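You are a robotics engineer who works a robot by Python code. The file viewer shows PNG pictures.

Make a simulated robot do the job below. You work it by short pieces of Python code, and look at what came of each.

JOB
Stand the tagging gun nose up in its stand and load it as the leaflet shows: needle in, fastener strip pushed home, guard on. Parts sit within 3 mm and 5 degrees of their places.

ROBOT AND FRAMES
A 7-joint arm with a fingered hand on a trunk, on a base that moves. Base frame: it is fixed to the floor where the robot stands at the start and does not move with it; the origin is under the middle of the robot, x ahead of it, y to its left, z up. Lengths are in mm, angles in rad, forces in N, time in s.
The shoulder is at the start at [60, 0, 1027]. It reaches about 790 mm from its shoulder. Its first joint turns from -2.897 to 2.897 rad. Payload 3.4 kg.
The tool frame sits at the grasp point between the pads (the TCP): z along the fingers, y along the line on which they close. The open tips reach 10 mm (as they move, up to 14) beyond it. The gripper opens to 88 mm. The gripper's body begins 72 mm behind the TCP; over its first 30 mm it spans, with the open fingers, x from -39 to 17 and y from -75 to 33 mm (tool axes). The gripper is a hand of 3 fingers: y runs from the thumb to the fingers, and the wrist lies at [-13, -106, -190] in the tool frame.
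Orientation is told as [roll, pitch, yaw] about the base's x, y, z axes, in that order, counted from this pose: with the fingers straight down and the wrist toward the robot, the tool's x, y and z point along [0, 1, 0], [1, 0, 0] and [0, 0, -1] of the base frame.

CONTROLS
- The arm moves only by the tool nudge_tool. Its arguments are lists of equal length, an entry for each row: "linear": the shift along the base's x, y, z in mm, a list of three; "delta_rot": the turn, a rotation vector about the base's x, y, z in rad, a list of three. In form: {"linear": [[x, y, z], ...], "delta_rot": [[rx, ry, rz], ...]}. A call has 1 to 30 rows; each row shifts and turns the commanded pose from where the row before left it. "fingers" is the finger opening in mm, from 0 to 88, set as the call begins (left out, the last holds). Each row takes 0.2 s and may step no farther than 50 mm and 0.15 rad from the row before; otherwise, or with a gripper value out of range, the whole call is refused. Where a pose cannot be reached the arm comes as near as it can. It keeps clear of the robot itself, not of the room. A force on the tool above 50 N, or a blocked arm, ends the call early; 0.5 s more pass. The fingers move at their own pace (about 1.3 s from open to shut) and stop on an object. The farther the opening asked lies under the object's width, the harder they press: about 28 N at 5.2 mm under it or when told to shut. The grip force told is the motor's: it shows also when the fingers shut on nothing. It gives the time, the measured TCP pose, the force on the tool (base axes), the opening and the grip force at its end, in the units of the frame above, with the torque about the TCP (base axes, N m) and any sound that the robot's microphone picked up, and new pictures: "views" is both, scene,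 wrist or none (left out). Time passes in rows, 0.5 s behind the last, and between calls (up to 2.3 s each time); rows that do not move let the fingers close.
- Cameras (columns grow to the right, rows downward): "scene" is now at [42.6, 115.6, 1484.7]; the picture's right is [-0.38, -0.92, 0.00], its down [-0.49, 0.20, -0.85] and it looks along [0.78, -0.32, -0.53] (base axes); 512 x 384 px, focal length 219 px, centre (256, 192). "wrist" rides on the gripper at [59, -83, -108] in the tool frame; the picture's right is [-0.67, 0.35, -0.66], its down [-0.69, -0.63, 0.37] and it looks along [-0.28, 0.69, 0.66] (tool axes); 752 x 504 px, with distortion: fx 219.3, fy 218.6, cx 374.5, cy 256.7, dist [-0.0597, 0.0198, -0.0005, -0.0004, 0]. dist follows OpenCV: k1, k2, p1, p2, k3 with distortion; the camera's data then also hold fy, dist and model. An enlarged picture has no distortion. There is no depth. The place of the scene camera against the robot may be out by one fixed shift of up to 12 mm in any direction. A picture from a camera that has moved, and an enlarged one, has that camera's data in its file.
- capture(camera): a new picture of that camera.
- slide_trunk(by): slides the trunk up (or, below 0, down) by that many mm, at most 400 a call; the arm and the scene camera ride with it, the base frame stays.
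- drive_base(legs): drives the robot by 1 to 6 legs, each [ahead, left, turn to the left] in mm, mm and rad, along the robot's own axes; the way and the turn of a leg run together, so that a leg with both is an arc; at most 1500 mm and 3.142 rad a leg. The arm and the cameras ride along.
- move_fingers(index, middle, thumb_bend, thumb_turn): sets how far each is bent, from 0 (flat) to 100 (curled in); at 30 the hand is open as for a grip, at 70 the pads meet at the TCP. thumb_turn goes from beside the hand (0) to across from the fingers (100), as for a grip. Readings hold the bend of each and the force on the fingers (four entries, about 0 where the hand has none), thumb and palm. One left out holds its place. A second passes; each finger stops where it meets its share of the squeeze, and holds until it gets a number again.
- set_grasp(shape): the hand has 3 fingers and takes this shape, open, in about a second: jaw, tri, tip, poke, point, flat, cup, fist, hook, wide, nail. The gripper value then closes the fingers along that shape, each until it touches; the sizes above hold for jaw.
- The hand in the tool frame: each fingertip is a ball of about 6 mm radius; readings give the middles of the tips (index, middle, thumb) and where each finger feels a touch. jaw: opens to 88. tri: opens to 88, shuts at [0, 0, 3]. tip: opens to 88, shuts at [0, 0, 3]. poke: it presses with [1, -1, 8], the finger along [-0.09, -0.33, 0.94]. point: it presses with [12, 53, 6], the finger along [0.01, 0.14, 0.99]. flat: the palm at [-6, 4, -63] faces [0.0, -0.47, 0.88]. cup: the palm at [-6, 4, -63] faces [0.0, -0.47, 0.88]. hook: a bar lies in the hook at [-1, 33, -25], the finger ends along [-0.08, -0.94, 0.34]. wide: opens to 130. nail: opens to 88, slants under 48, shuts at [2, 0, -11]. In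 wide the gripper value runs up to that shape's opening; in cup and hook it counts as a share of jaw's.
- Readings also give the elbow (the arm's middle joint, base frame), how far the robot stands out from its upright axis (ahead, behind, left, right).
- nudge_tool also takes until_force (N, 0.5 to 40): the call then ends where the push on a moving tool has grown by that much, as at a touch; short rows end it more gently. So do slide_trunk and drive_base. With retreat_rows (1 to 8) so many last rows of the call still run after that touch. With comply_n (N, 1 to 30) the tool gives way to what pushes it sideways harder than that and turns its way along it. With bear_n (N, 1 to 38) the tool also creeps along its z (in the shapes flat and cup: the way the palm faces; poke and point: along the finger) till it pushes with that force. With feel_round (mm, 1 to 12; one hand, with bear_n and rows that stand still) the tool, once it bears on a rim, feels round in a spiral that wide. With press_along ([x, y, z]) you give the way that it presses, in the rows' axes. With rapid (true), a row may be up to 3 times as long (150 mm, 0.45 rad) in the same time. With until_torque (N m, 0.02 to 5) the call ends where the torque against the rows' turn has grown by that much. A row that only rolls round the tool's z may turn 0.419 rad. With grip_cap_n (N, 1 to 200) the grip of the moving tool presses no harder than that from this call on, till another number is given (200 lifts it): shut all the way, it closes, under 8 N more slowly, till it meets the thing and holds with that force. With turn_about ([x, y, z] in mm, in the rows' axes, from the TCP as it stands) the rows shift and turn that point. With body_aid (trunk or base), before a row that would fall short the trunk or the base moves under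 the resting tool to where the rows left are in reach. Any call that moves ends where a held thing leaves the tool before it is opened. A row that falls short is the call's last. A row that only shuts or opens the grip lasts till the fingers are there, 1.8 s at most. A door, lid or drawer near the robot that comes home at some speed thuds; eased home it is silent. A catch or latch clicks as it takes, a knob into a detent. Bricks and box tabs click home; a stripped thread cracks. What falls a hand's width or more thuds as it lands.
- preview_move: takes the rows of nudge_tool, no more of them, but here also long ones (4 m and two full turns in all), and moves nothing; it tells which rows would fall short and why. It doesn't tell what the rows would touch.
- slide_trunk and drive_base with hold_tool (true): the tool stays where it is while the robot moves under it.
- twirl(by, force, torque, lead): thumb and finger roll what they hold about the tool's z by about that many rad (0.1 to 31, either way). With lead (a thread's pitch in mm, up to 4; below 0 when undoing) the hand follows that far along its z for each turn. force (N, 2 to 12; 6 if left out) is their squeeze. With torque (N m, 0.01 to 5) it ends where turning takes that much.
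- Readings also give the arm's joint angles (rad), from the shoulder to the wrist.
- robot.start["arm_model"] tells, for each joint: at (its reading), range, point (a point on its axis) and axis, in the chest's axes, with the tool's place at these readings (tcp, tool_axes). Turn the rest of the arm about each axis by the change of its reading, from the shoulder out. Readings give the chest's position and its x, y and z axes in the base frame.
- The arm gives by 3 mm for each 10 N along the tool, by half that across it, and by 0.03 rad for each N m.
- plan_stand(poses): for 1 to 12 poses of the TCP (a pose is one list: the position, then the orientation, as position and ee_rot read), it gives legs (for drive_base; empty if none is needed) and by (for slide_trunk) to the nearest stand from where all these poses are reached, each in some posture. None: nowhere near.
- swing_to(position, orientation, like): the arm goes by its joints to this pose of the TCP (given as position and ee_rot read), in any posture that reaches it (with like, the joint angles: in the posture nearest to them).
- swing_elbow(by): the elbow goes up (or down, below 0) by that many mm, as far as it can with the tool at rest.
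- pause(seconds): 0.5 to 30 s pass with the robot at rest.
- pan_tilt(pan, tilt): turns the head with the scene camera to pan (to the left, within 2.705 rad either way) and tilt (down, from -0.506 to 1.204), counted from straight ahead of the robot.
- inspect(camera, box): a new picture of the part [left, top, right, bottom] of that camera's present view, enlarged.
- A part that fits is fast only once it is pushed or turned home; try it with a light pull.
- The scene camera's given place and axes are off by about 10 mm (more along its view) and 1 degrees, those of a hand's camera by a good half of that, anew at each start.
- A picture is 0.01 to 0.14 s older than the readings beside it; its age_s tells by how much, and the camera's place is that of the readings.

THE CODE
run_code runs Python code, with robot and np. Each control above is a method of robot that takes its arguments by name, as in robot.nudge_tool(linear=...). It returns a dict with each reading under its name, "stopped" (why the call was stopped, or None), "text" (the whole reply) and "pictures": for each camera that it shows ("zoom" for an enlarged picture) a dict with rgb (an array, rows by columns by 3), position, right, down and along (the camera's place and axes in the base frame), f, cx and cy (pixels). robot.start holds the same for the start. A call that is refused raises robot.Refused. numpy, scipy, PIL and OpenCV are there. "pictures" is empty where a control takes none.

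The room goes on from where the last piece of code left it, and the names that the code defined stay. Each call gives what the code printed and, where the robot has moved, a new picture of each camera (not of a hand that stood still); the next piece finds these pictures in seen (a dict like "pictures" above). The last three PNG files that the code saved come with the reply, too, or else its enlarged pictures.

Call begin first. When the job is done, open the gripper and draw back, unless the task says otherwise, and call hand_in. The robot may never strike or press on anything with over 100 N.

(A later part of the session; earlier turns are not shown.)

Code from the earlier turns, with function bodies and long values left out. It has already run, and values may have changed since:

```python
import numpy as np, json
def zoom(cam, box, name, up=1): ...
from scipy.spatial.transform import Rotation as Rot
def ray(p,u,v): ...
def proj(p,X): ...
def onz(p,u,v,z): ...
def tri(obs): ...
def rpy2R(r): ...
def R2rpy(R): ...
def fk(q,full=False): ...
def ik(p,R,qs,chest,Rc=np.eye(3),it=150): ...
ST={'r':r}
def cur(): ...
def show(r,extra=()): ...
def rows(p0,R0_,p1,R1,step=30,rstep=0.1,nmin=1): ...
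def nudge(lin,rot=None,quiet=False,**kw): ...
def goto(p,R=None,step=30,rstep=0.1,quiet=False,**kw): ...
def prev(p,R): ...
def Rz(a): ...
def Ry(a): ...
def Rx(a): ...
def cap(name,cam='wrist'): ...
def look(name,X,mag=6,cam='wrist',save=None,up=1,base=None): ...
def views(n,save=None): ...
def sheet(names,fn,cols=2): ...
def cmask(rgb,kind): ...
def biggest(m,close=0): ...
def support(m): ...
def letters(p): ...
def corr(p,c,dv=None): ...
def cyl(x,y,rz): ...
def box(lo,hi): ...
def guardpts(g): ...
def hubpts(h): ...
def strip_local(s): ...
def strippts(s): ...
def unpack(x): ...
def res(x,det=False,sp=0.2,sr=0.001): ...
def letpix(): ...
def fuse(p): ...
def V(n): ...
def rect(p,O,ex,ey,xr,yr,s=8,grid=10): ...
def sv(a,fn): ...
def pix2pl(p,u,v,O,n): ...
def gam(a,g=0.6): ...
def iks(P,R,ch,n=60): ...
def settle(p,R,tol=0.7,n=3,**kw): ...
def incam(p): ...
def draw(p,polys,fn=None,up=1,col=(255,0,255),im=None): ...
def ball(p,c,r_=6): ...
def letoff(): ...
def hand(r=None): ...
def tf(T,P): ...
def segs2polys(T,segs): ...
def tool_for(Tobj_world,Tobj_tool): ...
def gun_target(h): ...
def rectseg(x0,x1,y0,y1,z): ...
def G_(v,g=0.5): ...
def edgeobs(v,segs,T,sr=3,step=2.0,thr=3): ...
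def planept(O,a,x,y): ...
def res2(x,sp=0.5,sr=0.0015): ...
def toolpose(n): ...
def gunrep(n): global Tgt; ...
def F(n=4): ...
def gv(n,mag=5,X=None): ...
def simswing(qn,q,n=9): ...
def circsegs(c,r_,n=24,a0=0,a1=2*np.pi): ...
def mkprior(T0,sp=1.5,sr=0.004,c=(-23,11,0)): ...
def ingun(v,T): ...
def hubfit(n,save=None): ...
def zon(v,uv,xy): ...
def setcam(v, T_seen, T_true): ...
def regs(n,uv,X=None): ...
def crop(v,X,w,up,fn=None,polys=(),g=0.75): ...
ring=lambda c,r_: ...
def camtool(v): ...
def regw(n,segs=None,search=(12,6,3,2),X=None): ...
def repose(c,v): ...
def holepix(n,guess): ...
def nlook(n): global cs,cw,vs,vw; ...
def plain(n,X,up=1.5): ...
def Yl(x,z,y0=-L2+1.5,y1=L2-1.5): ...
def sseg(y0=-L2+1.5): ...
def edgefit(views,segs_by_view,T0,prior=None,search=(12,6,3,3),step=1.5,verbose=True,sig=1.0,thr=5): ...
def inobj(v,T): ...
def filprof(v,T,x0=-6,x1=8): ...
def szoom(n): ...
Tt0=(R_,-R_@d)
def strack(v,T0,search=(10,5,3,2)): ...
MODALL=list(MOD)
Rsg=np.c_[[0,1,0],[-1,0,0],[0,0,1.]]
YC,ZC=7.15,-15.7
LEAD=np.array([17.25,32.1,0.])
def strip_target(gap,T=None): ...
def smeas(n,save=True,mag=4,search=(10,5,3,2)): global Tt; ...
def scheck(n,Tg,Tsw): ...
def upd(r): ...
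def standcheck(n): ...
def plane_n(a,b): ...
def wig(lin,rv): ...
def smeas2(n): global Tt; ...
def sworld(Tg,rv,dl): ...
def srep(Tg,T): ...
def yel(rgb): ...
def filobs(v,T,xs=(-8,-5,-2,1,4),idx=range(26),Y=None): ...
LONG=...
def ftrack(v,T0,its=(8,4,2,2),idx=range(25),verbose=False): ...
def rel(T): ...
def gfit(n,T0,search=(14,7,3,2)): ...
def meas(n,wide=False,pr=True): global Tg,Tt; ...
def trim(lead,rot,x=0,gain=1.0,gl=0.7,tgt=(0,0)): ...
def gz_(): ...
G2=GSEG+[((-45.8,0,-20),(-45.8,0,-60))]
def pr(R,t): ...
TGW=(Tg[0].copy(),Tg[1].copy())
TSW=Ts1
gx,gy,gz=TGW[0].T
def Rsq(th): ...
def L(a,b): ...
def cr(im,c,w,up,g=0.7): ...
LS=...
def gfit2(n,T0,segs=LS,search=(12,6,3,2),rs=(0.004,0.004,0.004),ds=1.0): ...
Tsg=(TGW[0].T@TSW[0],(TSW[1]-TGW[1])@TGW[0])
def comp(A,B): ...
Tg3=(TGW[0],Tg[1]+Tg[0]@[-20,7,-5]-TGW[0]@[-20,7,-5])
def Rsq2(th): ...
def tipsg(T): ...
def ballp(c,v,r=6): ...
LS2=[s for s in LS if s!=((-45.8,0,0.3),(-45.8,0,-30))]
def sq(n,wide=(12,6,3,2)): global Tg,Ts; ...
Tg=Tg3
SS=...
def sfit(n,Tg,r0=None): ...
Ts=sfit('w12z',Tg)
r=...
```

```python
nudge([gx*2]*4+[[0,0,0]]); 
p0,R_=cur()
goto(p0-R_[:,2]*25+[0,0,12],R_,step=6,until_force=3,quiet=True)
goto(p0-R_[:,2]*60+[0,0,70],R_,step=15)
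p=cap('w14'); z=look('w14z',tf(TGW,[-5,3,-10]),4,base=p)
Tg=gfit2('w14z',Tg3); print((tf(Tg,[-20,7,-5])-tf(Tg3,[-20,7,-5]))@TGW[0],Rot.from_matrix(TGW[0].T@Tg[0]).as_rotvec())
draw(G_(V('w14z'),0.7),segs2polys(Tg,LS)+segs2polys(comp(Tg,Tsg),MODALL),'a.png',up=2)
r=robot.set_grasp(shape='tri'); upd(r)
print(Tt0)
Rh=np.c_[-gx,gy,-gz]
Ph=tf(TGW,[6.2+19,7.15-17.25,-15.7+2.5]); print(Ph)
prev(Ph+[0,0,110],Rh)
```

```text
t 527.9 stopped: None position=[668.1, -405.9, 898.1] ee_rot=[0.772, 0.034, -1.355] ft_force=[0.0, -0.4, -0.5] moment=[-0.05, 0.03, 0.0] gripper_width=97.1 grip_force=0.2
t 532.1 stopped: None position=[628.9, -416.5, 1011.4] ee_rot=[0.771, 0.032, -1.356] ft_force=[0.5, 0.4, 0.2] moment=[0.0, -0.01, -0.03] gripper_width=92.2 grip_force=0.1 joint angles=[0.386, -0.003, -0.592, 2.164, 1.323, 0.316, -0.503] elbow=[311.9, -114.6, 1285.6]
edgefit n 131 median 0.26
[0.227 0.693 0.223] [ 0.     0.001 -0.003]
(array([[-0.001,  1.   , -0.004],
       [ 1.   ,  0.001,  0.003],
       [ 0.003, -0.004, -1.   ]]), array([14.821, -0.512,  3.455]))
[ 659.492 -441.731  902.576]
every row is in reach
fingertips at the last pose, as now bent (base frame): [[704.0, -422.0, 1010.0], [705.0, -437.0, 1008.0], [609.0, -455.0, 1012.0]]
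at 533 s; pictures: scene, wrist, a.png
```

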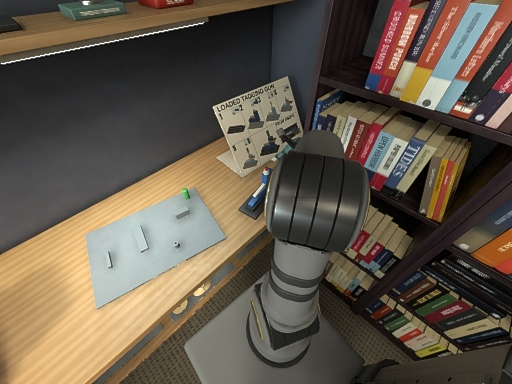

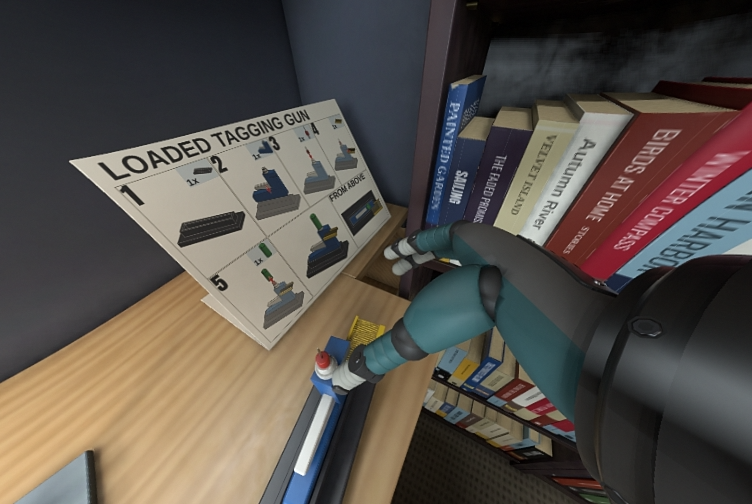

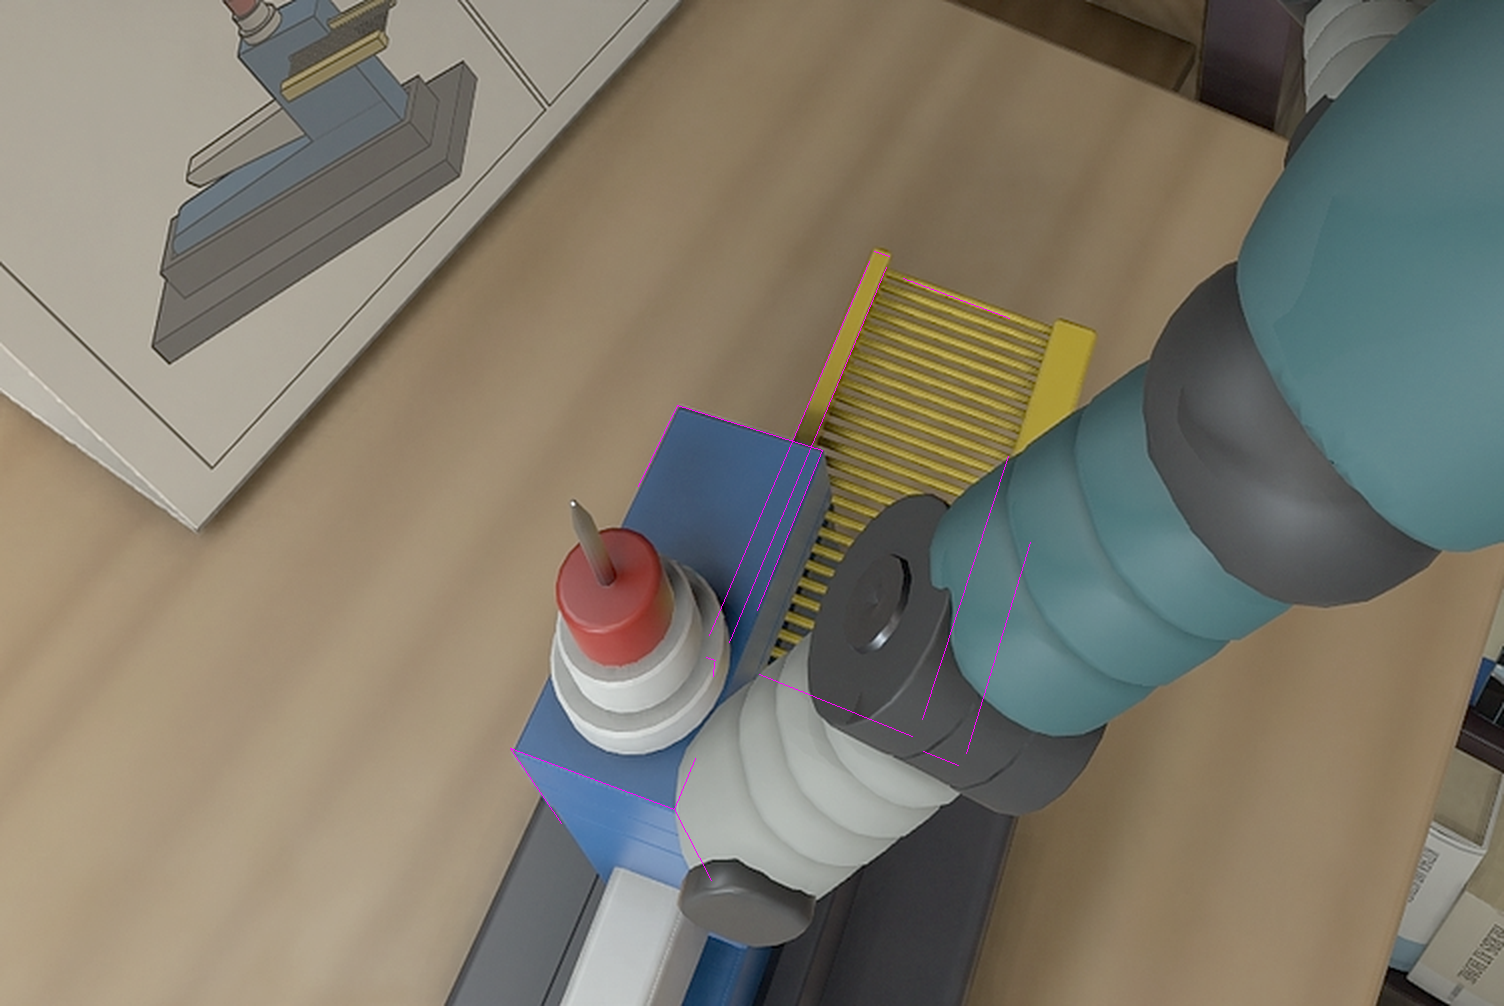

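```python
Ttg=(np.array([[0,1,0],[1,0,0],[0,0,-1.]]),np.array([17.5,-0.5,3.2]))
Pg_,Rg_=tool_for(TSW,Ttg); print(Pg_,R2rpy(Rg_),(Pg_-TGW[1])@TGW[0])
goto(Ph+[0,0,110],Rh,step=20,rstep=0.08)
r=nudge([[0,0,0]]*4,fingers=58,grip_cap_n=6)
goto(Pg_+[0,0,40]+gx*3,Rg_,step=15,until_force=3)
def both(n,r0=None,show_=True):
    global Tg,Ts
    p=cap(n); z=look(n+'z',tf(TGW,[-12,0,-12]),4,base=p); vv=G_(V(n+'z'),0.7)
    Tg=gfit2(n+'z',Tg,segs=G2,search=(14,7,3,2),rs=(0.01,0.01,0.01))
    res=[]
    for roll in ([0.15,0.1,0.05,0,-0.05] if r0 is None else r0):
        T0=sworld(Tg,[roll,0,0],[0,0,0])
        try: T=ftrack(vv,T0,its=(10,5,2,2))
        except Exception as e: continue
        sc=len(edgeobs(vv,LONG+[MODALL[4],MODALL[5],MODALL[6]],T,1,0.5,6))
        lead=(tf(T,LEAD)-Tg[1])@Tg[0]-[0,YC,ZC]; rot=np.degrees(Rot.from_matrix(Tg[0].T@T[0]@Rsg.T).as_rotvec())
        res.append((sc-5*max(0,np.abs(lead[1:]).max()-1.2),T,lead,rot))
    sc,Ts,lead,rot=max(res,key=lambda a:a[0])
    print(' gun',(tf(Tg,[-20,7,-5])-tf(TGW,[-20,7,-5]))@TGW[0],np.degrees(Rot.from_matrix(TGW[0].T@Tg[0]).as_rotvec()),'| strip lead',lead,'rot',rot,'total %.1f'%np.linalg.norm(rot),'score',[round(a[0]) for a in res])
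    if show_: draw(vv,segs2polys(Tg,G2)+segs2polys(Ts,LONG+[MODALL[4],MODALL[5],MODALL[6]]),'a.png',up=2)
    return lead,rot
Tg=TGW; both('x1')
```

```text
[ 659.368 -440.373  900.516] [ 0.016 -0.158  0.268] [ 23.857  -9.85  -15.258]
t 538.2 stopped: None position=[659.4, -442.3, 1012.9] ee_rot=[0.01, 0.005, 0.264] ft_force=[0.4, 0.6, 0.6] moment=[0.0, 0.02, 0.03] gripper_width=85.3 grip_force=0.0 joint angles=[0.637, 0.599, -0.527, 1.222, 0.944, 1.339, -1.536] elbow=[424.4, -202.9, 1223.8]
t 539.5 stopped: None position=[659.6, -442.1, 1013.0] ee_rot=[0.01, 0.005, 0.264] ft_force=[0.4, 0.0, -0.1] moment=[0.01, 0.0, 0.01] gripper_width=56.9 grip_force=0.1
t 543.2 stopped: None position=[659.8, -441.8, 940.2] ee_rot=[0.012, -0.16, 0.266] ft_force=[0.1, 0.5, -1.0] moment=[0.0, 0.02, -0.01] gripper_width=56.9 grip_force=0.1 joint angles=[0.733, 0.635, -0.422, 1.445, 1.152, 1.201, -1.836] elbow=[419.4, -222.9, 1218.3]
edgefit n 171 median 0.24
 gun [-0.062 -0.367 -0.242] [-0.065  0.07   0.213] | strip lead [-25.52   -0.124   0.6  ] rot [9.469 0.849 0.304] total 9.5 score [217, 217, 217, 200, 198]
at 543 s; pictures: scene, wrist, a.png
```

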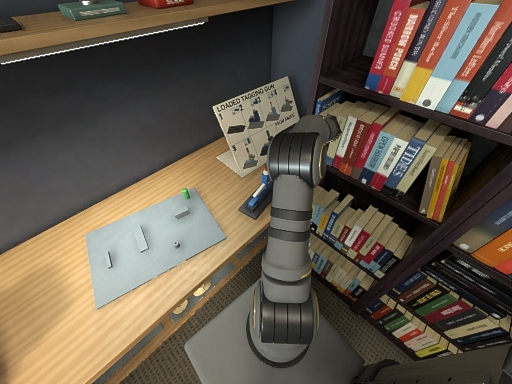

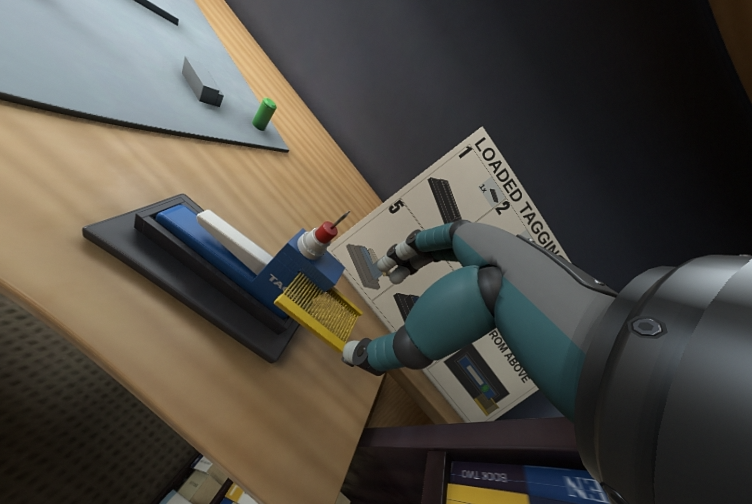

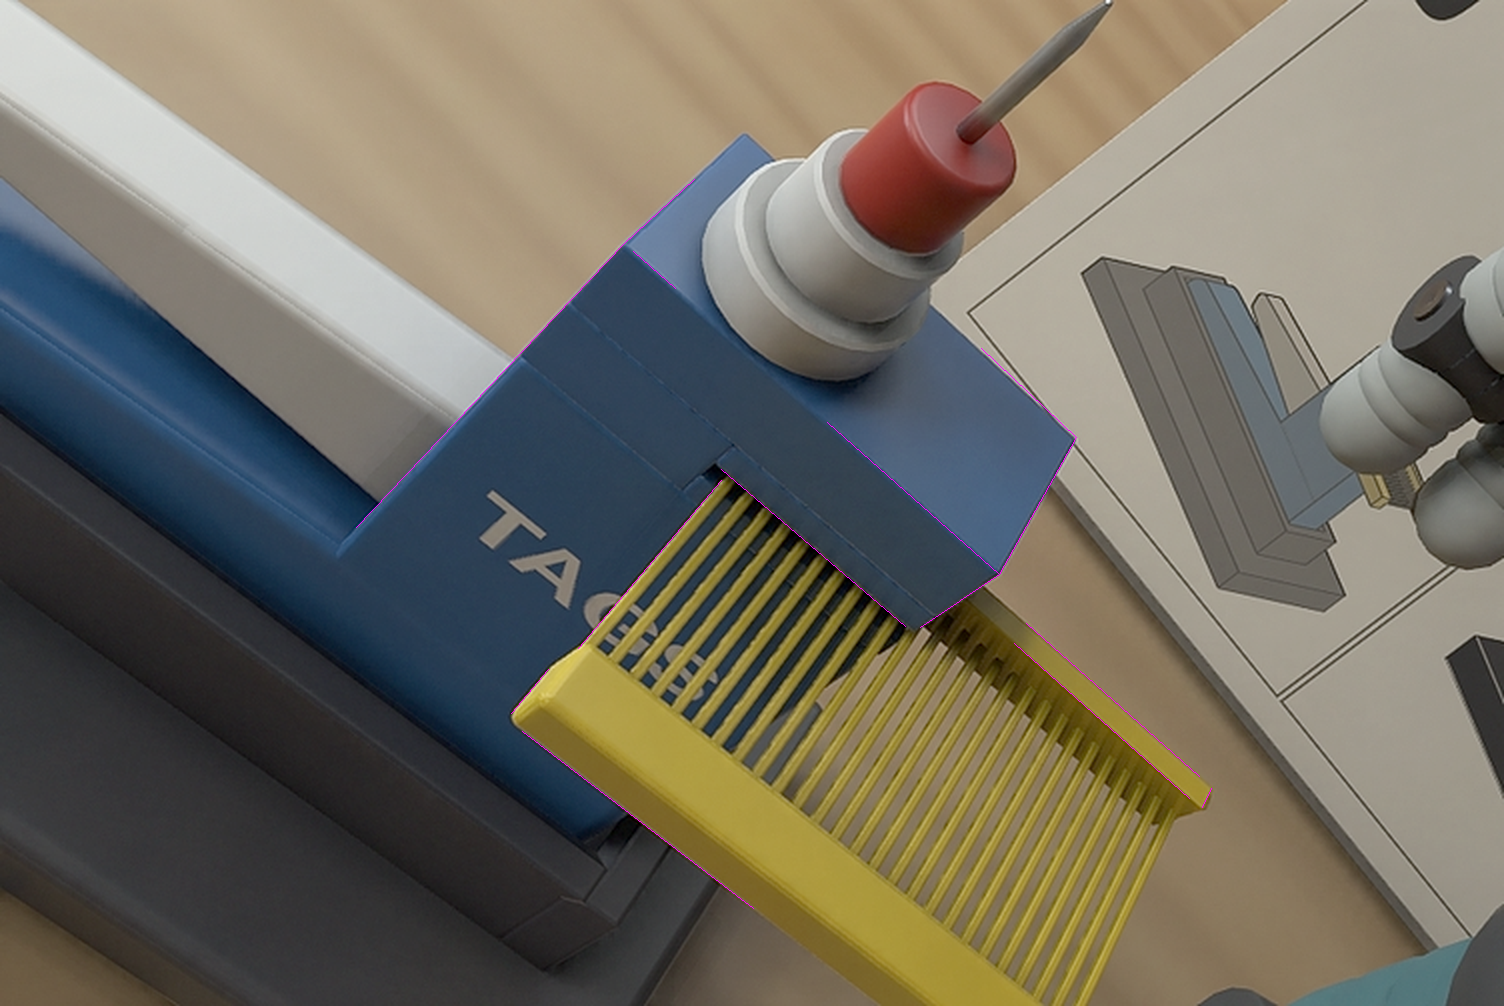

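```python
P1=tf(Tg,[23,-10.1,-15.7+3.0])
goto(P1+[0,0,12],Rh,step=8,until_force=2,quiet=True); goto(P1,Rh,step=4,until_force=2,quiet=True); settle(P1,Rh); hand(); print(tipsg(Tg))
tg=tipsg(Tg); gap=min(tg[0,1],tg[1,1])-6-9.3; print(gap)
nudge([-gy*(gap-1)/5]*5+[[0,0,0]]*2); print(tipsg(Tg)); both('x2')
```

```text
t 547.8 stopped: None position=[658.6, -439.8, 903.1] ee_rot=[-0.006, 0.006, 0.266] ft_force=[0.4, 0.8, -0.1] moment=[-0.01, 0.03, 0.01] gripper_width=56.9 grip_force=0.1
  tips [[6.5, 35.0, 3.3], [-8.4, 35.1, 3.0], [-0.7, -36.1, 1.7]] forces [0.1, 0.1, 0.1, 0.0, 0.0, 0.1] bend [44.0, 44.0, 44.0, 99.0]
[[ 16.719  24.778 -15.671]
 [ 31.616  24.841 -15.26 ]
 [ 23.737 -46.343 -14.181]]
9.477510006807488
t 549.3 stopped: None position=[648.6, -442.5, 902.9] ee_rot=[-0.006, 0.006, 0.266] ft_force=[-0.5, 0.5, 0.6] moment=[-0.02, 0.03, 0.03] gripper_width=56.9 grip_force=0.1
[[ 16.671  14.422 -15.957]
 [ 31.568  14.485 -15.546]
 [ 23.689 -56.699 -14.467]]
edgefit n 171 median 0.25
 gun [-0.144 -0.759 -0.068] [-0.099  0.122  0.251] | strip lead [-25.388   0.066   0.4  ] rot [8.862 0.802 0.093] total 8.9 score [217, 217, 217, 160, 194]
at 549 s; pictures: scene, wrist, a.png
```

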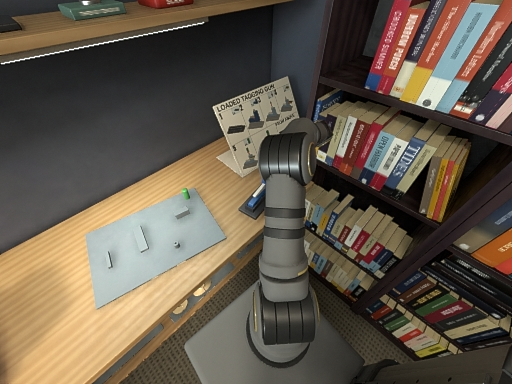

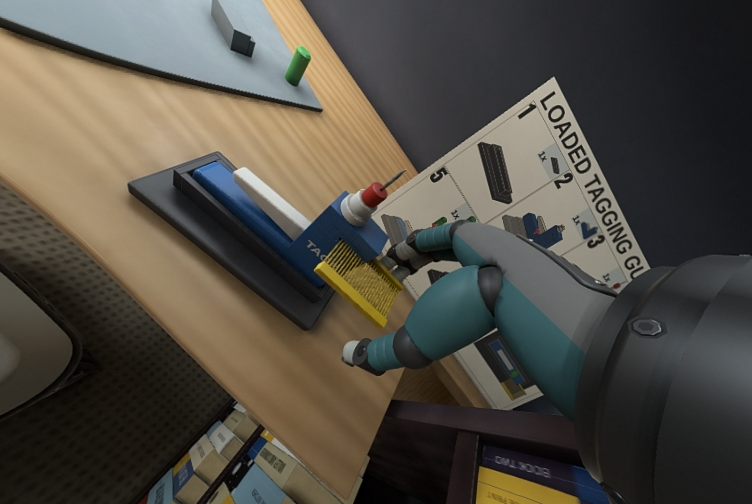

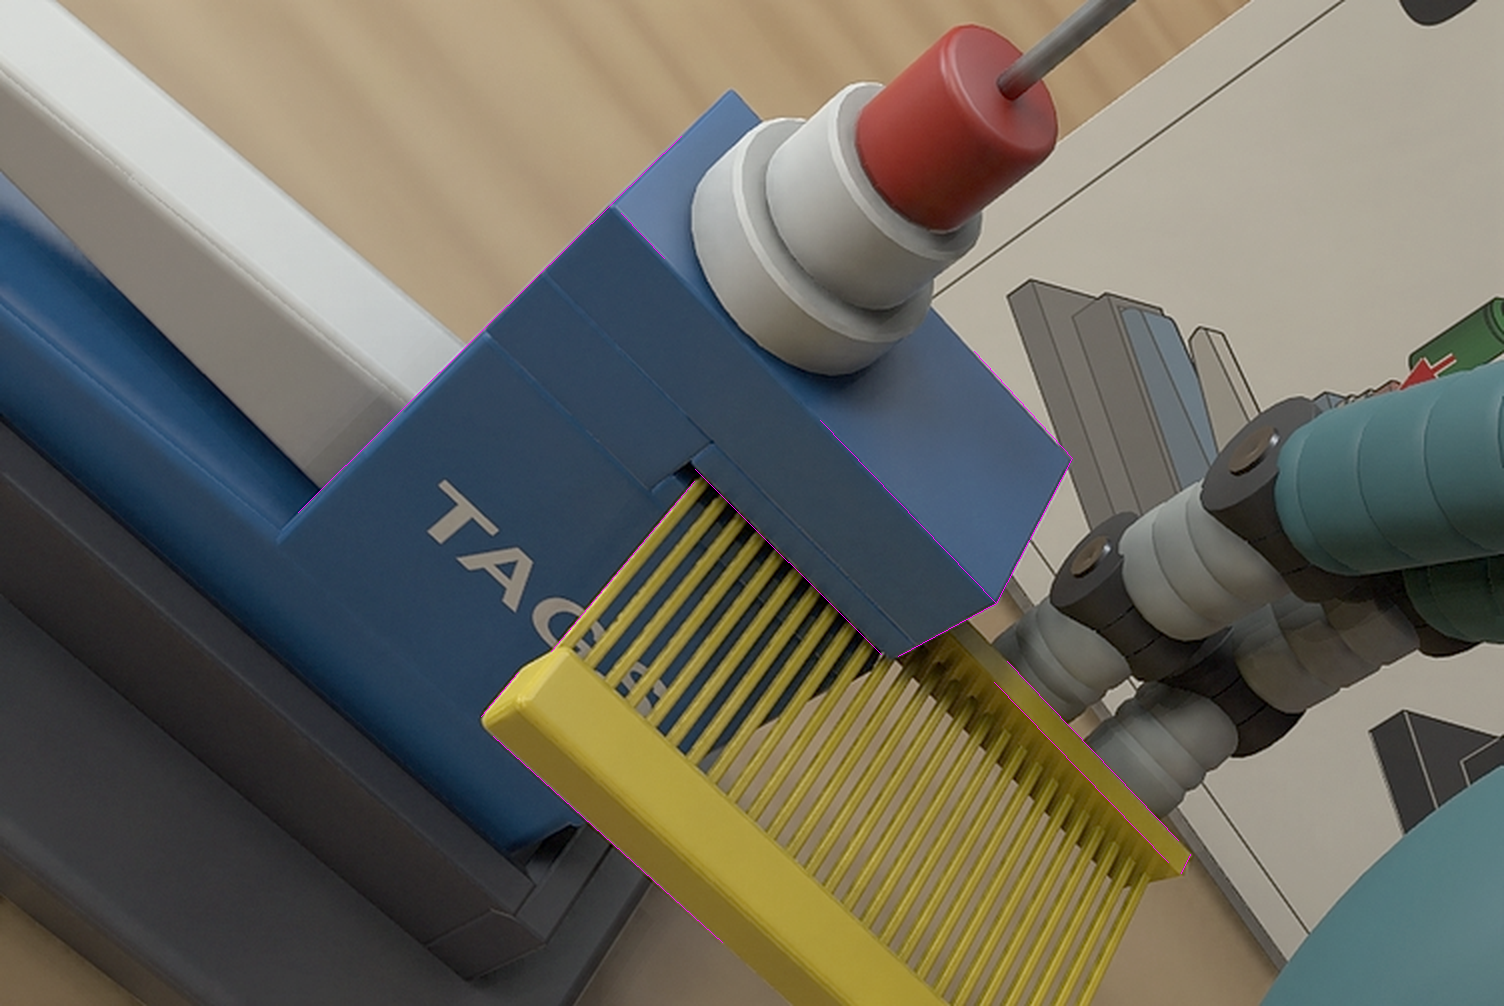

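```python
for i in range(3):
    r=nudge([-gy*0.4]*3+[[0,0,0]]*2,quiet=True); print(r['position'],r['finger forces'],r.get('mean force')); lead,rot=both('x3_%d'%i)
    if rot[0]<2: break
```

```text
[647.2, -442.0, 902.8] [0.1, 0.0, 0.0, 0.0, 0.0, 0.0] [-0.02, 0.32, -0.42]
edgefit n 171 median 0.25
 gun [ 0.011 -1.224  0.071] [0.071 0.086 0.246] | strip lead [-25.251   0.936  -0.29 ] rot [ 1.384  0.477 -2.781] total 3.1 score [184, 217, 217, 191, 173]
at 550 s; pictures: scene, wrist, a.png
```

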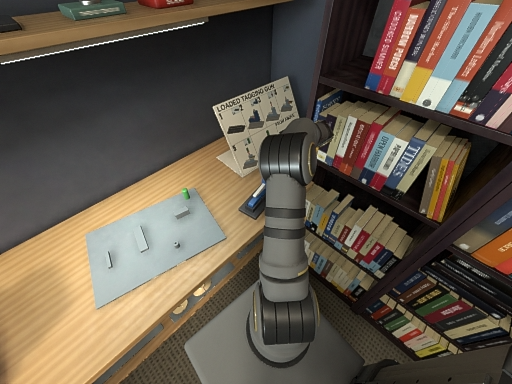

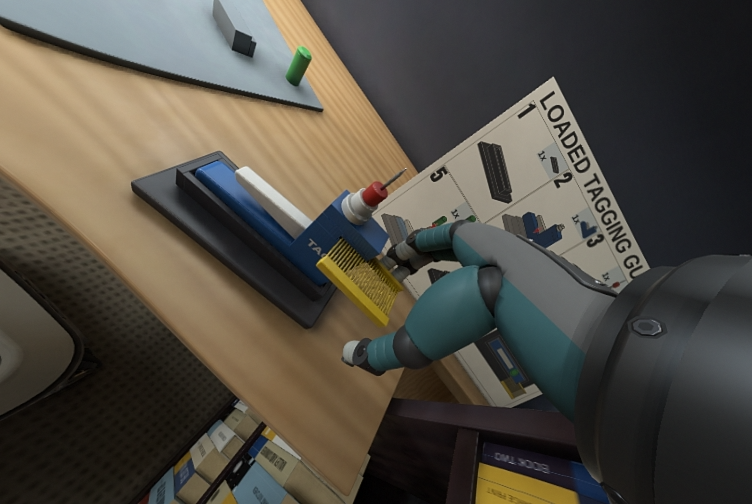

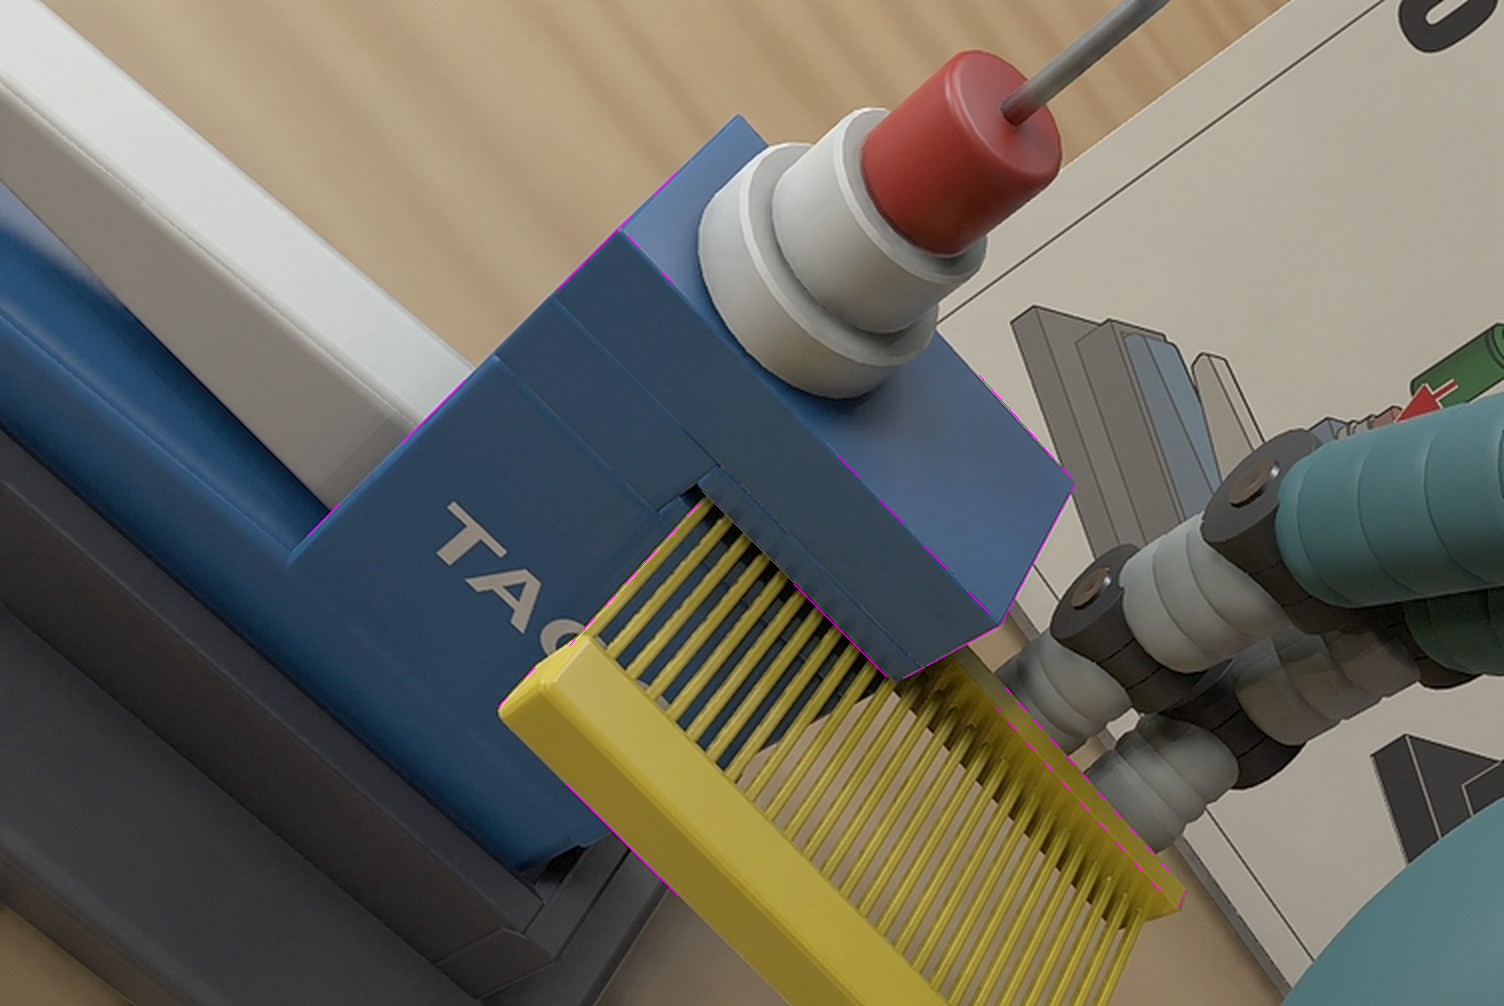

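```python
for i in range(4):
    r=nudge([gy*0.1]*10+[[0,0,0]]*2,quiet=True); print(r['position'],r['finger forces'],r.get('mean force')); lead,rot=both('x4_%d'%i)
```

```text
[648.5, -441.9, 903.7] [0.0, 0.1, 0.1, 0.1, 0.0, 0.1] [0.1, 0.08, -0.1]
edgefit n 171 median 0.25
 gun [-1.117 -0.518  0.25 ] [-0.005  0.1    0.262] | strip lead [-25.514   0.252   0.417] rot [ 7.039  1.398 -0.61 ] total 7.2 score [217, 217, 217, 135, 180]
[649.4, -442.4, 901.8] [0.1, 0.1, 0.1, 0.0, 0.0, 0.0] [-0.07, 0.3, -0.14]
edgefit n 171 median 0.25
 gun [ 0.041 -0.588 -0.01 ] [-0.093  0.077  0.305] | strip lead [-25.608   0.097   0.353] rot [9.148 0.719 0.146] total 9.2 score [217, 217, 217, 195, 198]
[649.6, -442.3, 903.7] [0.0, 0.0, 0.0, 0.0, 0.0, 0.1] [0.11, 0.15, -0.39]
edgefit n 171 median 0.24
 gun [-0.136 -0.206  0.246] [-0.138  0.079  0.307] | strip lead [-25.711   0.093   0.393] rot [9.304 0.789 0.137] total 9.3 score [217, 217, 217, 196, 202]
[651.0, -441.5, 903.7] [0.0, 0.0, 0.1, 0.0, 0.0, 0.0] [0.1, -0.16, -0.5]
edgefit n 171 median 0.25
 gun [-0.414  0.163 -0.195] [-0.178  0.117  0.329] | strip lead [-25.719   0.069   0.465] rot [9.371 0.795 0.112] total 9.4 score [217, 217, 217, 192, 203]
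at 561 s; pictures: scene, wrist, a.png
```

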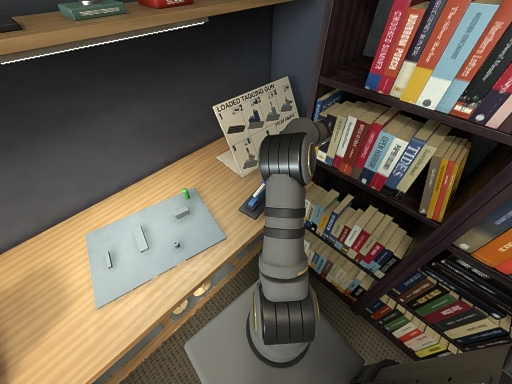

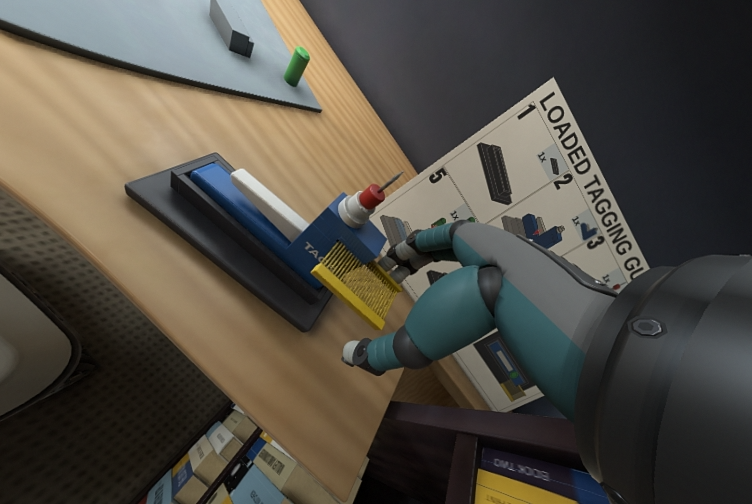

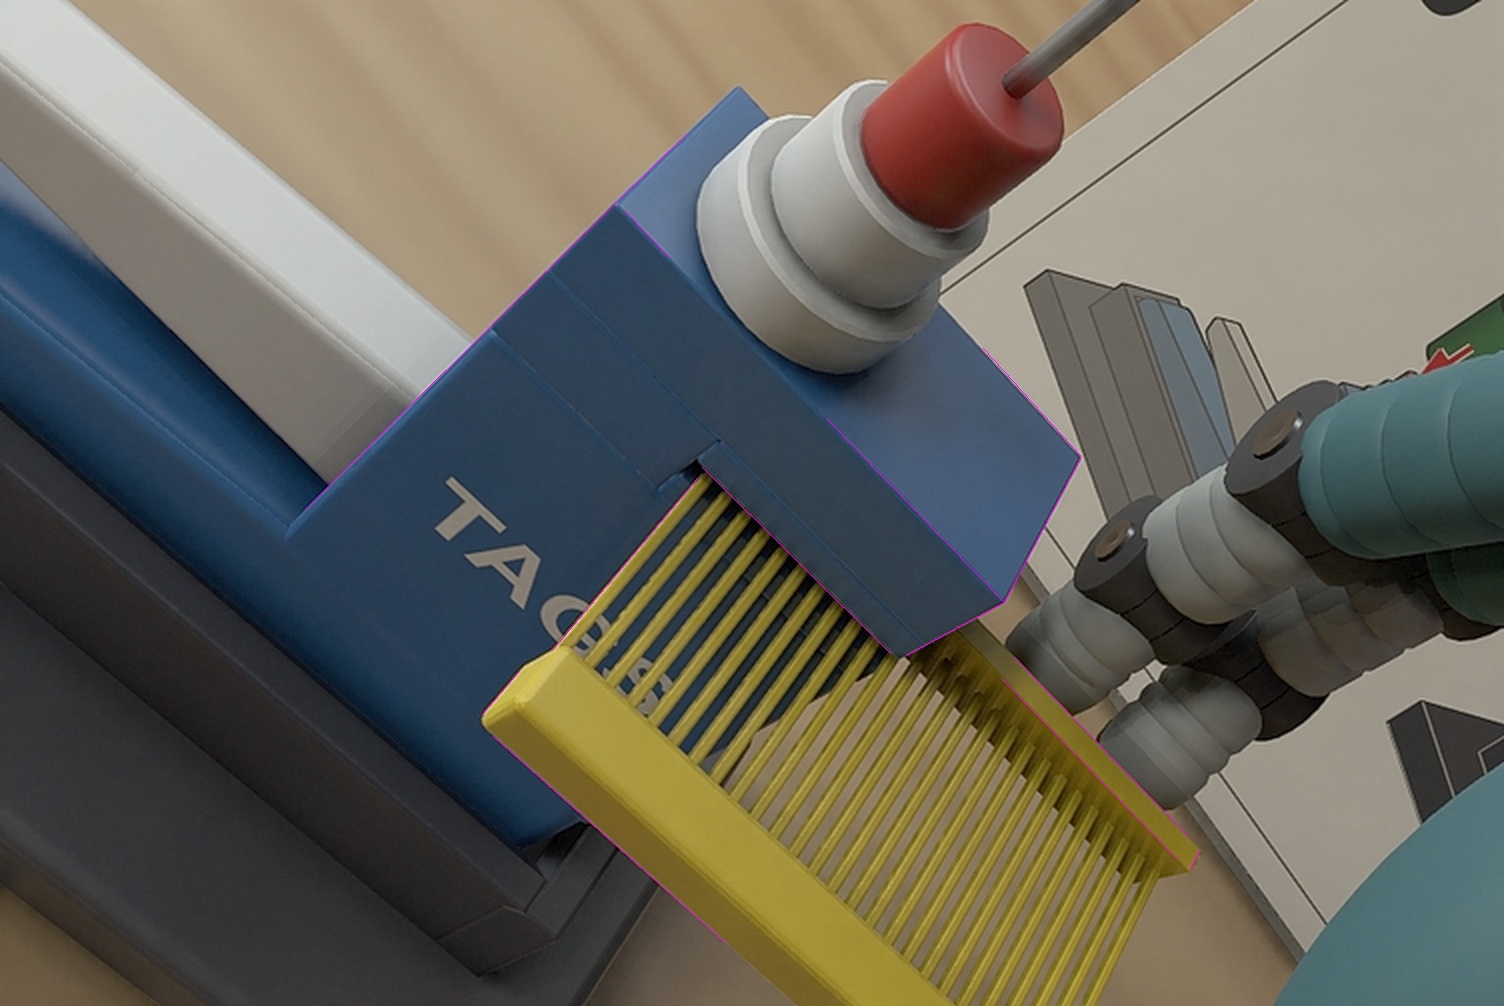

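```python
nudge([-gy*0.8]*4+[[0,0,0]]*2,quiet=True)
for i in range(4):
    lead,rot=both('x5_%d'%i)
    if rot[0]<1.8: break
    r=nudge([-gy*0.4]*2+[[0,0,0]]*2,quiet=True); print(r['position'],r['finger forces'],r.get('mean force'))
r=nudge([[0,0,0]]*4,fingers=68); both('x6')
```

```text
edgefit n 171 median 0.26
 gun [ 0.16  -0.87  -0.288] [-0.135  0.068  0.271] | strip lead [-25.656   0.204   0.387] rot [ 7.894  1.058 -0.38 ] total 8.0 score [217, 217, 217, 134, 186]
[646.2, -443.2, 902.4] [0.0, 0.0, 0.1, 0.0, 0.0, 0.0] [0.01, 0.24, -0.02]
edgefit n 171 median 0.25
 gun [-0.454 -0.689  0.501] [-0.125  0.055  0.223] | strip lead [-25.553   0.934   0.268] rot [ 1.688  1.637 -2.452] total 3.4 score [217, 217, 184, 168, 156]
t 564.2 stopped: None position=[646.2, -443.2, 902.4] ee_rot=[-0.006, 0.006, 0.266] ft_force=[0.1, 0.0, -0.3] moment=[0.01, 0.02, -0.02] gripper_width=66.4 grip_force=0.1
edgefit n 171 median 0.24
 gun [-0.459 -0.692  0.513] [-0.112  0.053  0.24 ] | strip lead [-25.674   0.031   0.466] rot [9.34  0.734 0.162] total 9.4 score [217, 217, 217, 158, 168]
at 564 s; pictures: scene, wrist, a.png
```

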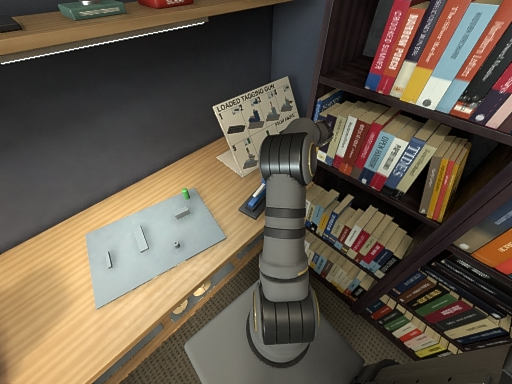

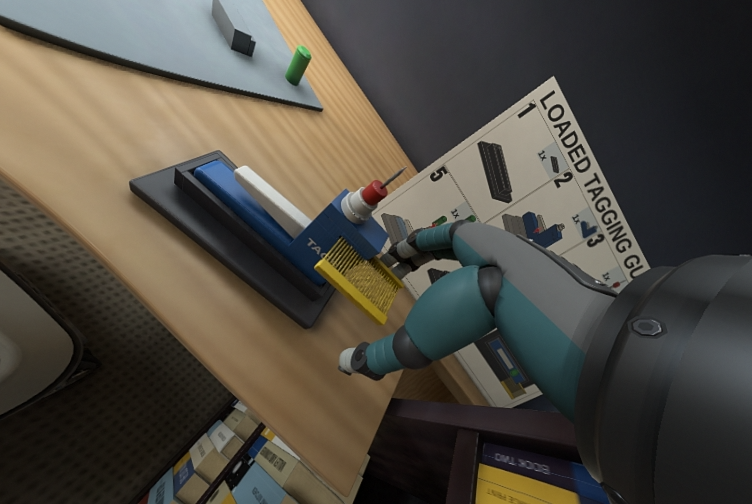

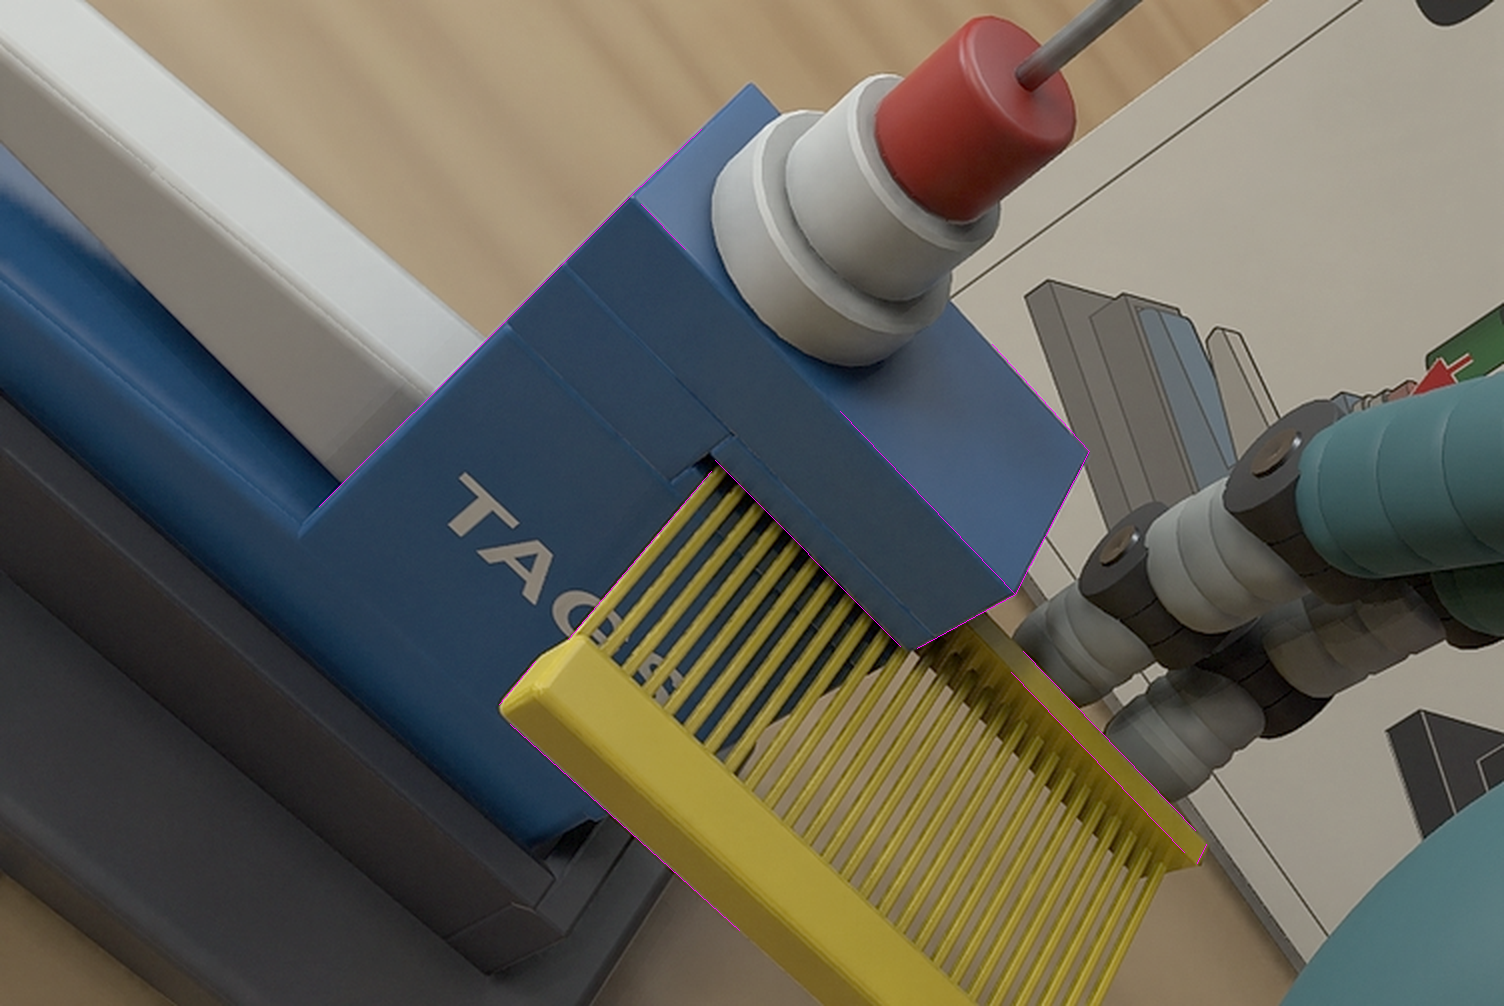

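```python
Ttg=(np.array([[0,1,0],[1,0,0],[0,0,-1.]]),np.array([17.0,-0.5,3.2]))
Pg_,Rg_=tool_for(Ts,Ttg)
goto(Pg_,Rg_,step=3,rstep=0.04,until_force=2,quiet=True); settle(Pg_,Rg_)
r=nudge([[0,0,0]]*4,fingers=48,grip_cap_n=5); both('y1',r0=[0.15]); p0,R_=cur(); 
e=tool_for(Ts,Ttg)[0]-p0; print('err',e@TGW[0]); hand(); print((np.array(ST['r']['fingertips'])@R_.T+p0-Ts[1])@Ts[0])
```

```text
t 566.1 stopped: None position=[659.1, -439.6, 901.3] ee_rot=[0.011, -0.156, 0.274] ft_force=[0.6, 0.0, -0.1] moment=[0.0, 0.01, 0.02] gripper_width=66.5 grip_force=0.1
t 567.7 stopped: None position=[658.8, -439.7, 901.0] ee_rot=[0.011, -0.155, 0.274] ft_force=[0.7, 0.0, -0.2] moment=[0.0, 0.03, -0.04] gripper_width=47.2 grip_force=0.2
edgefit n 171 median 0.25
 gun [-0.381 -0.301 -0.088] [-0.024  0.009  0.3  ] | strip lead [-25.653   0.228   0.354] rot [9.176 0.651 0.114] total 9.2 score [217]
err [ 0.143  0.623 -0.717]
  tips [[7.0, 30.1, 3.5], [-8.3, 29.8, 2.8], [-0.9, -31.1, 2.0]] forces [0.0, 0.0, 0.0, 0.0, 0.0, 0.0] bend [48.0, 49.0, 49.0, 100.0]
[[ 30.087  -9.753   0.575]
 [ 29.832 -25.053   1.278]
 [-31.092 -17.839   1.93 ]]
at 568 s; pictures: scene, wrist, a.png
```

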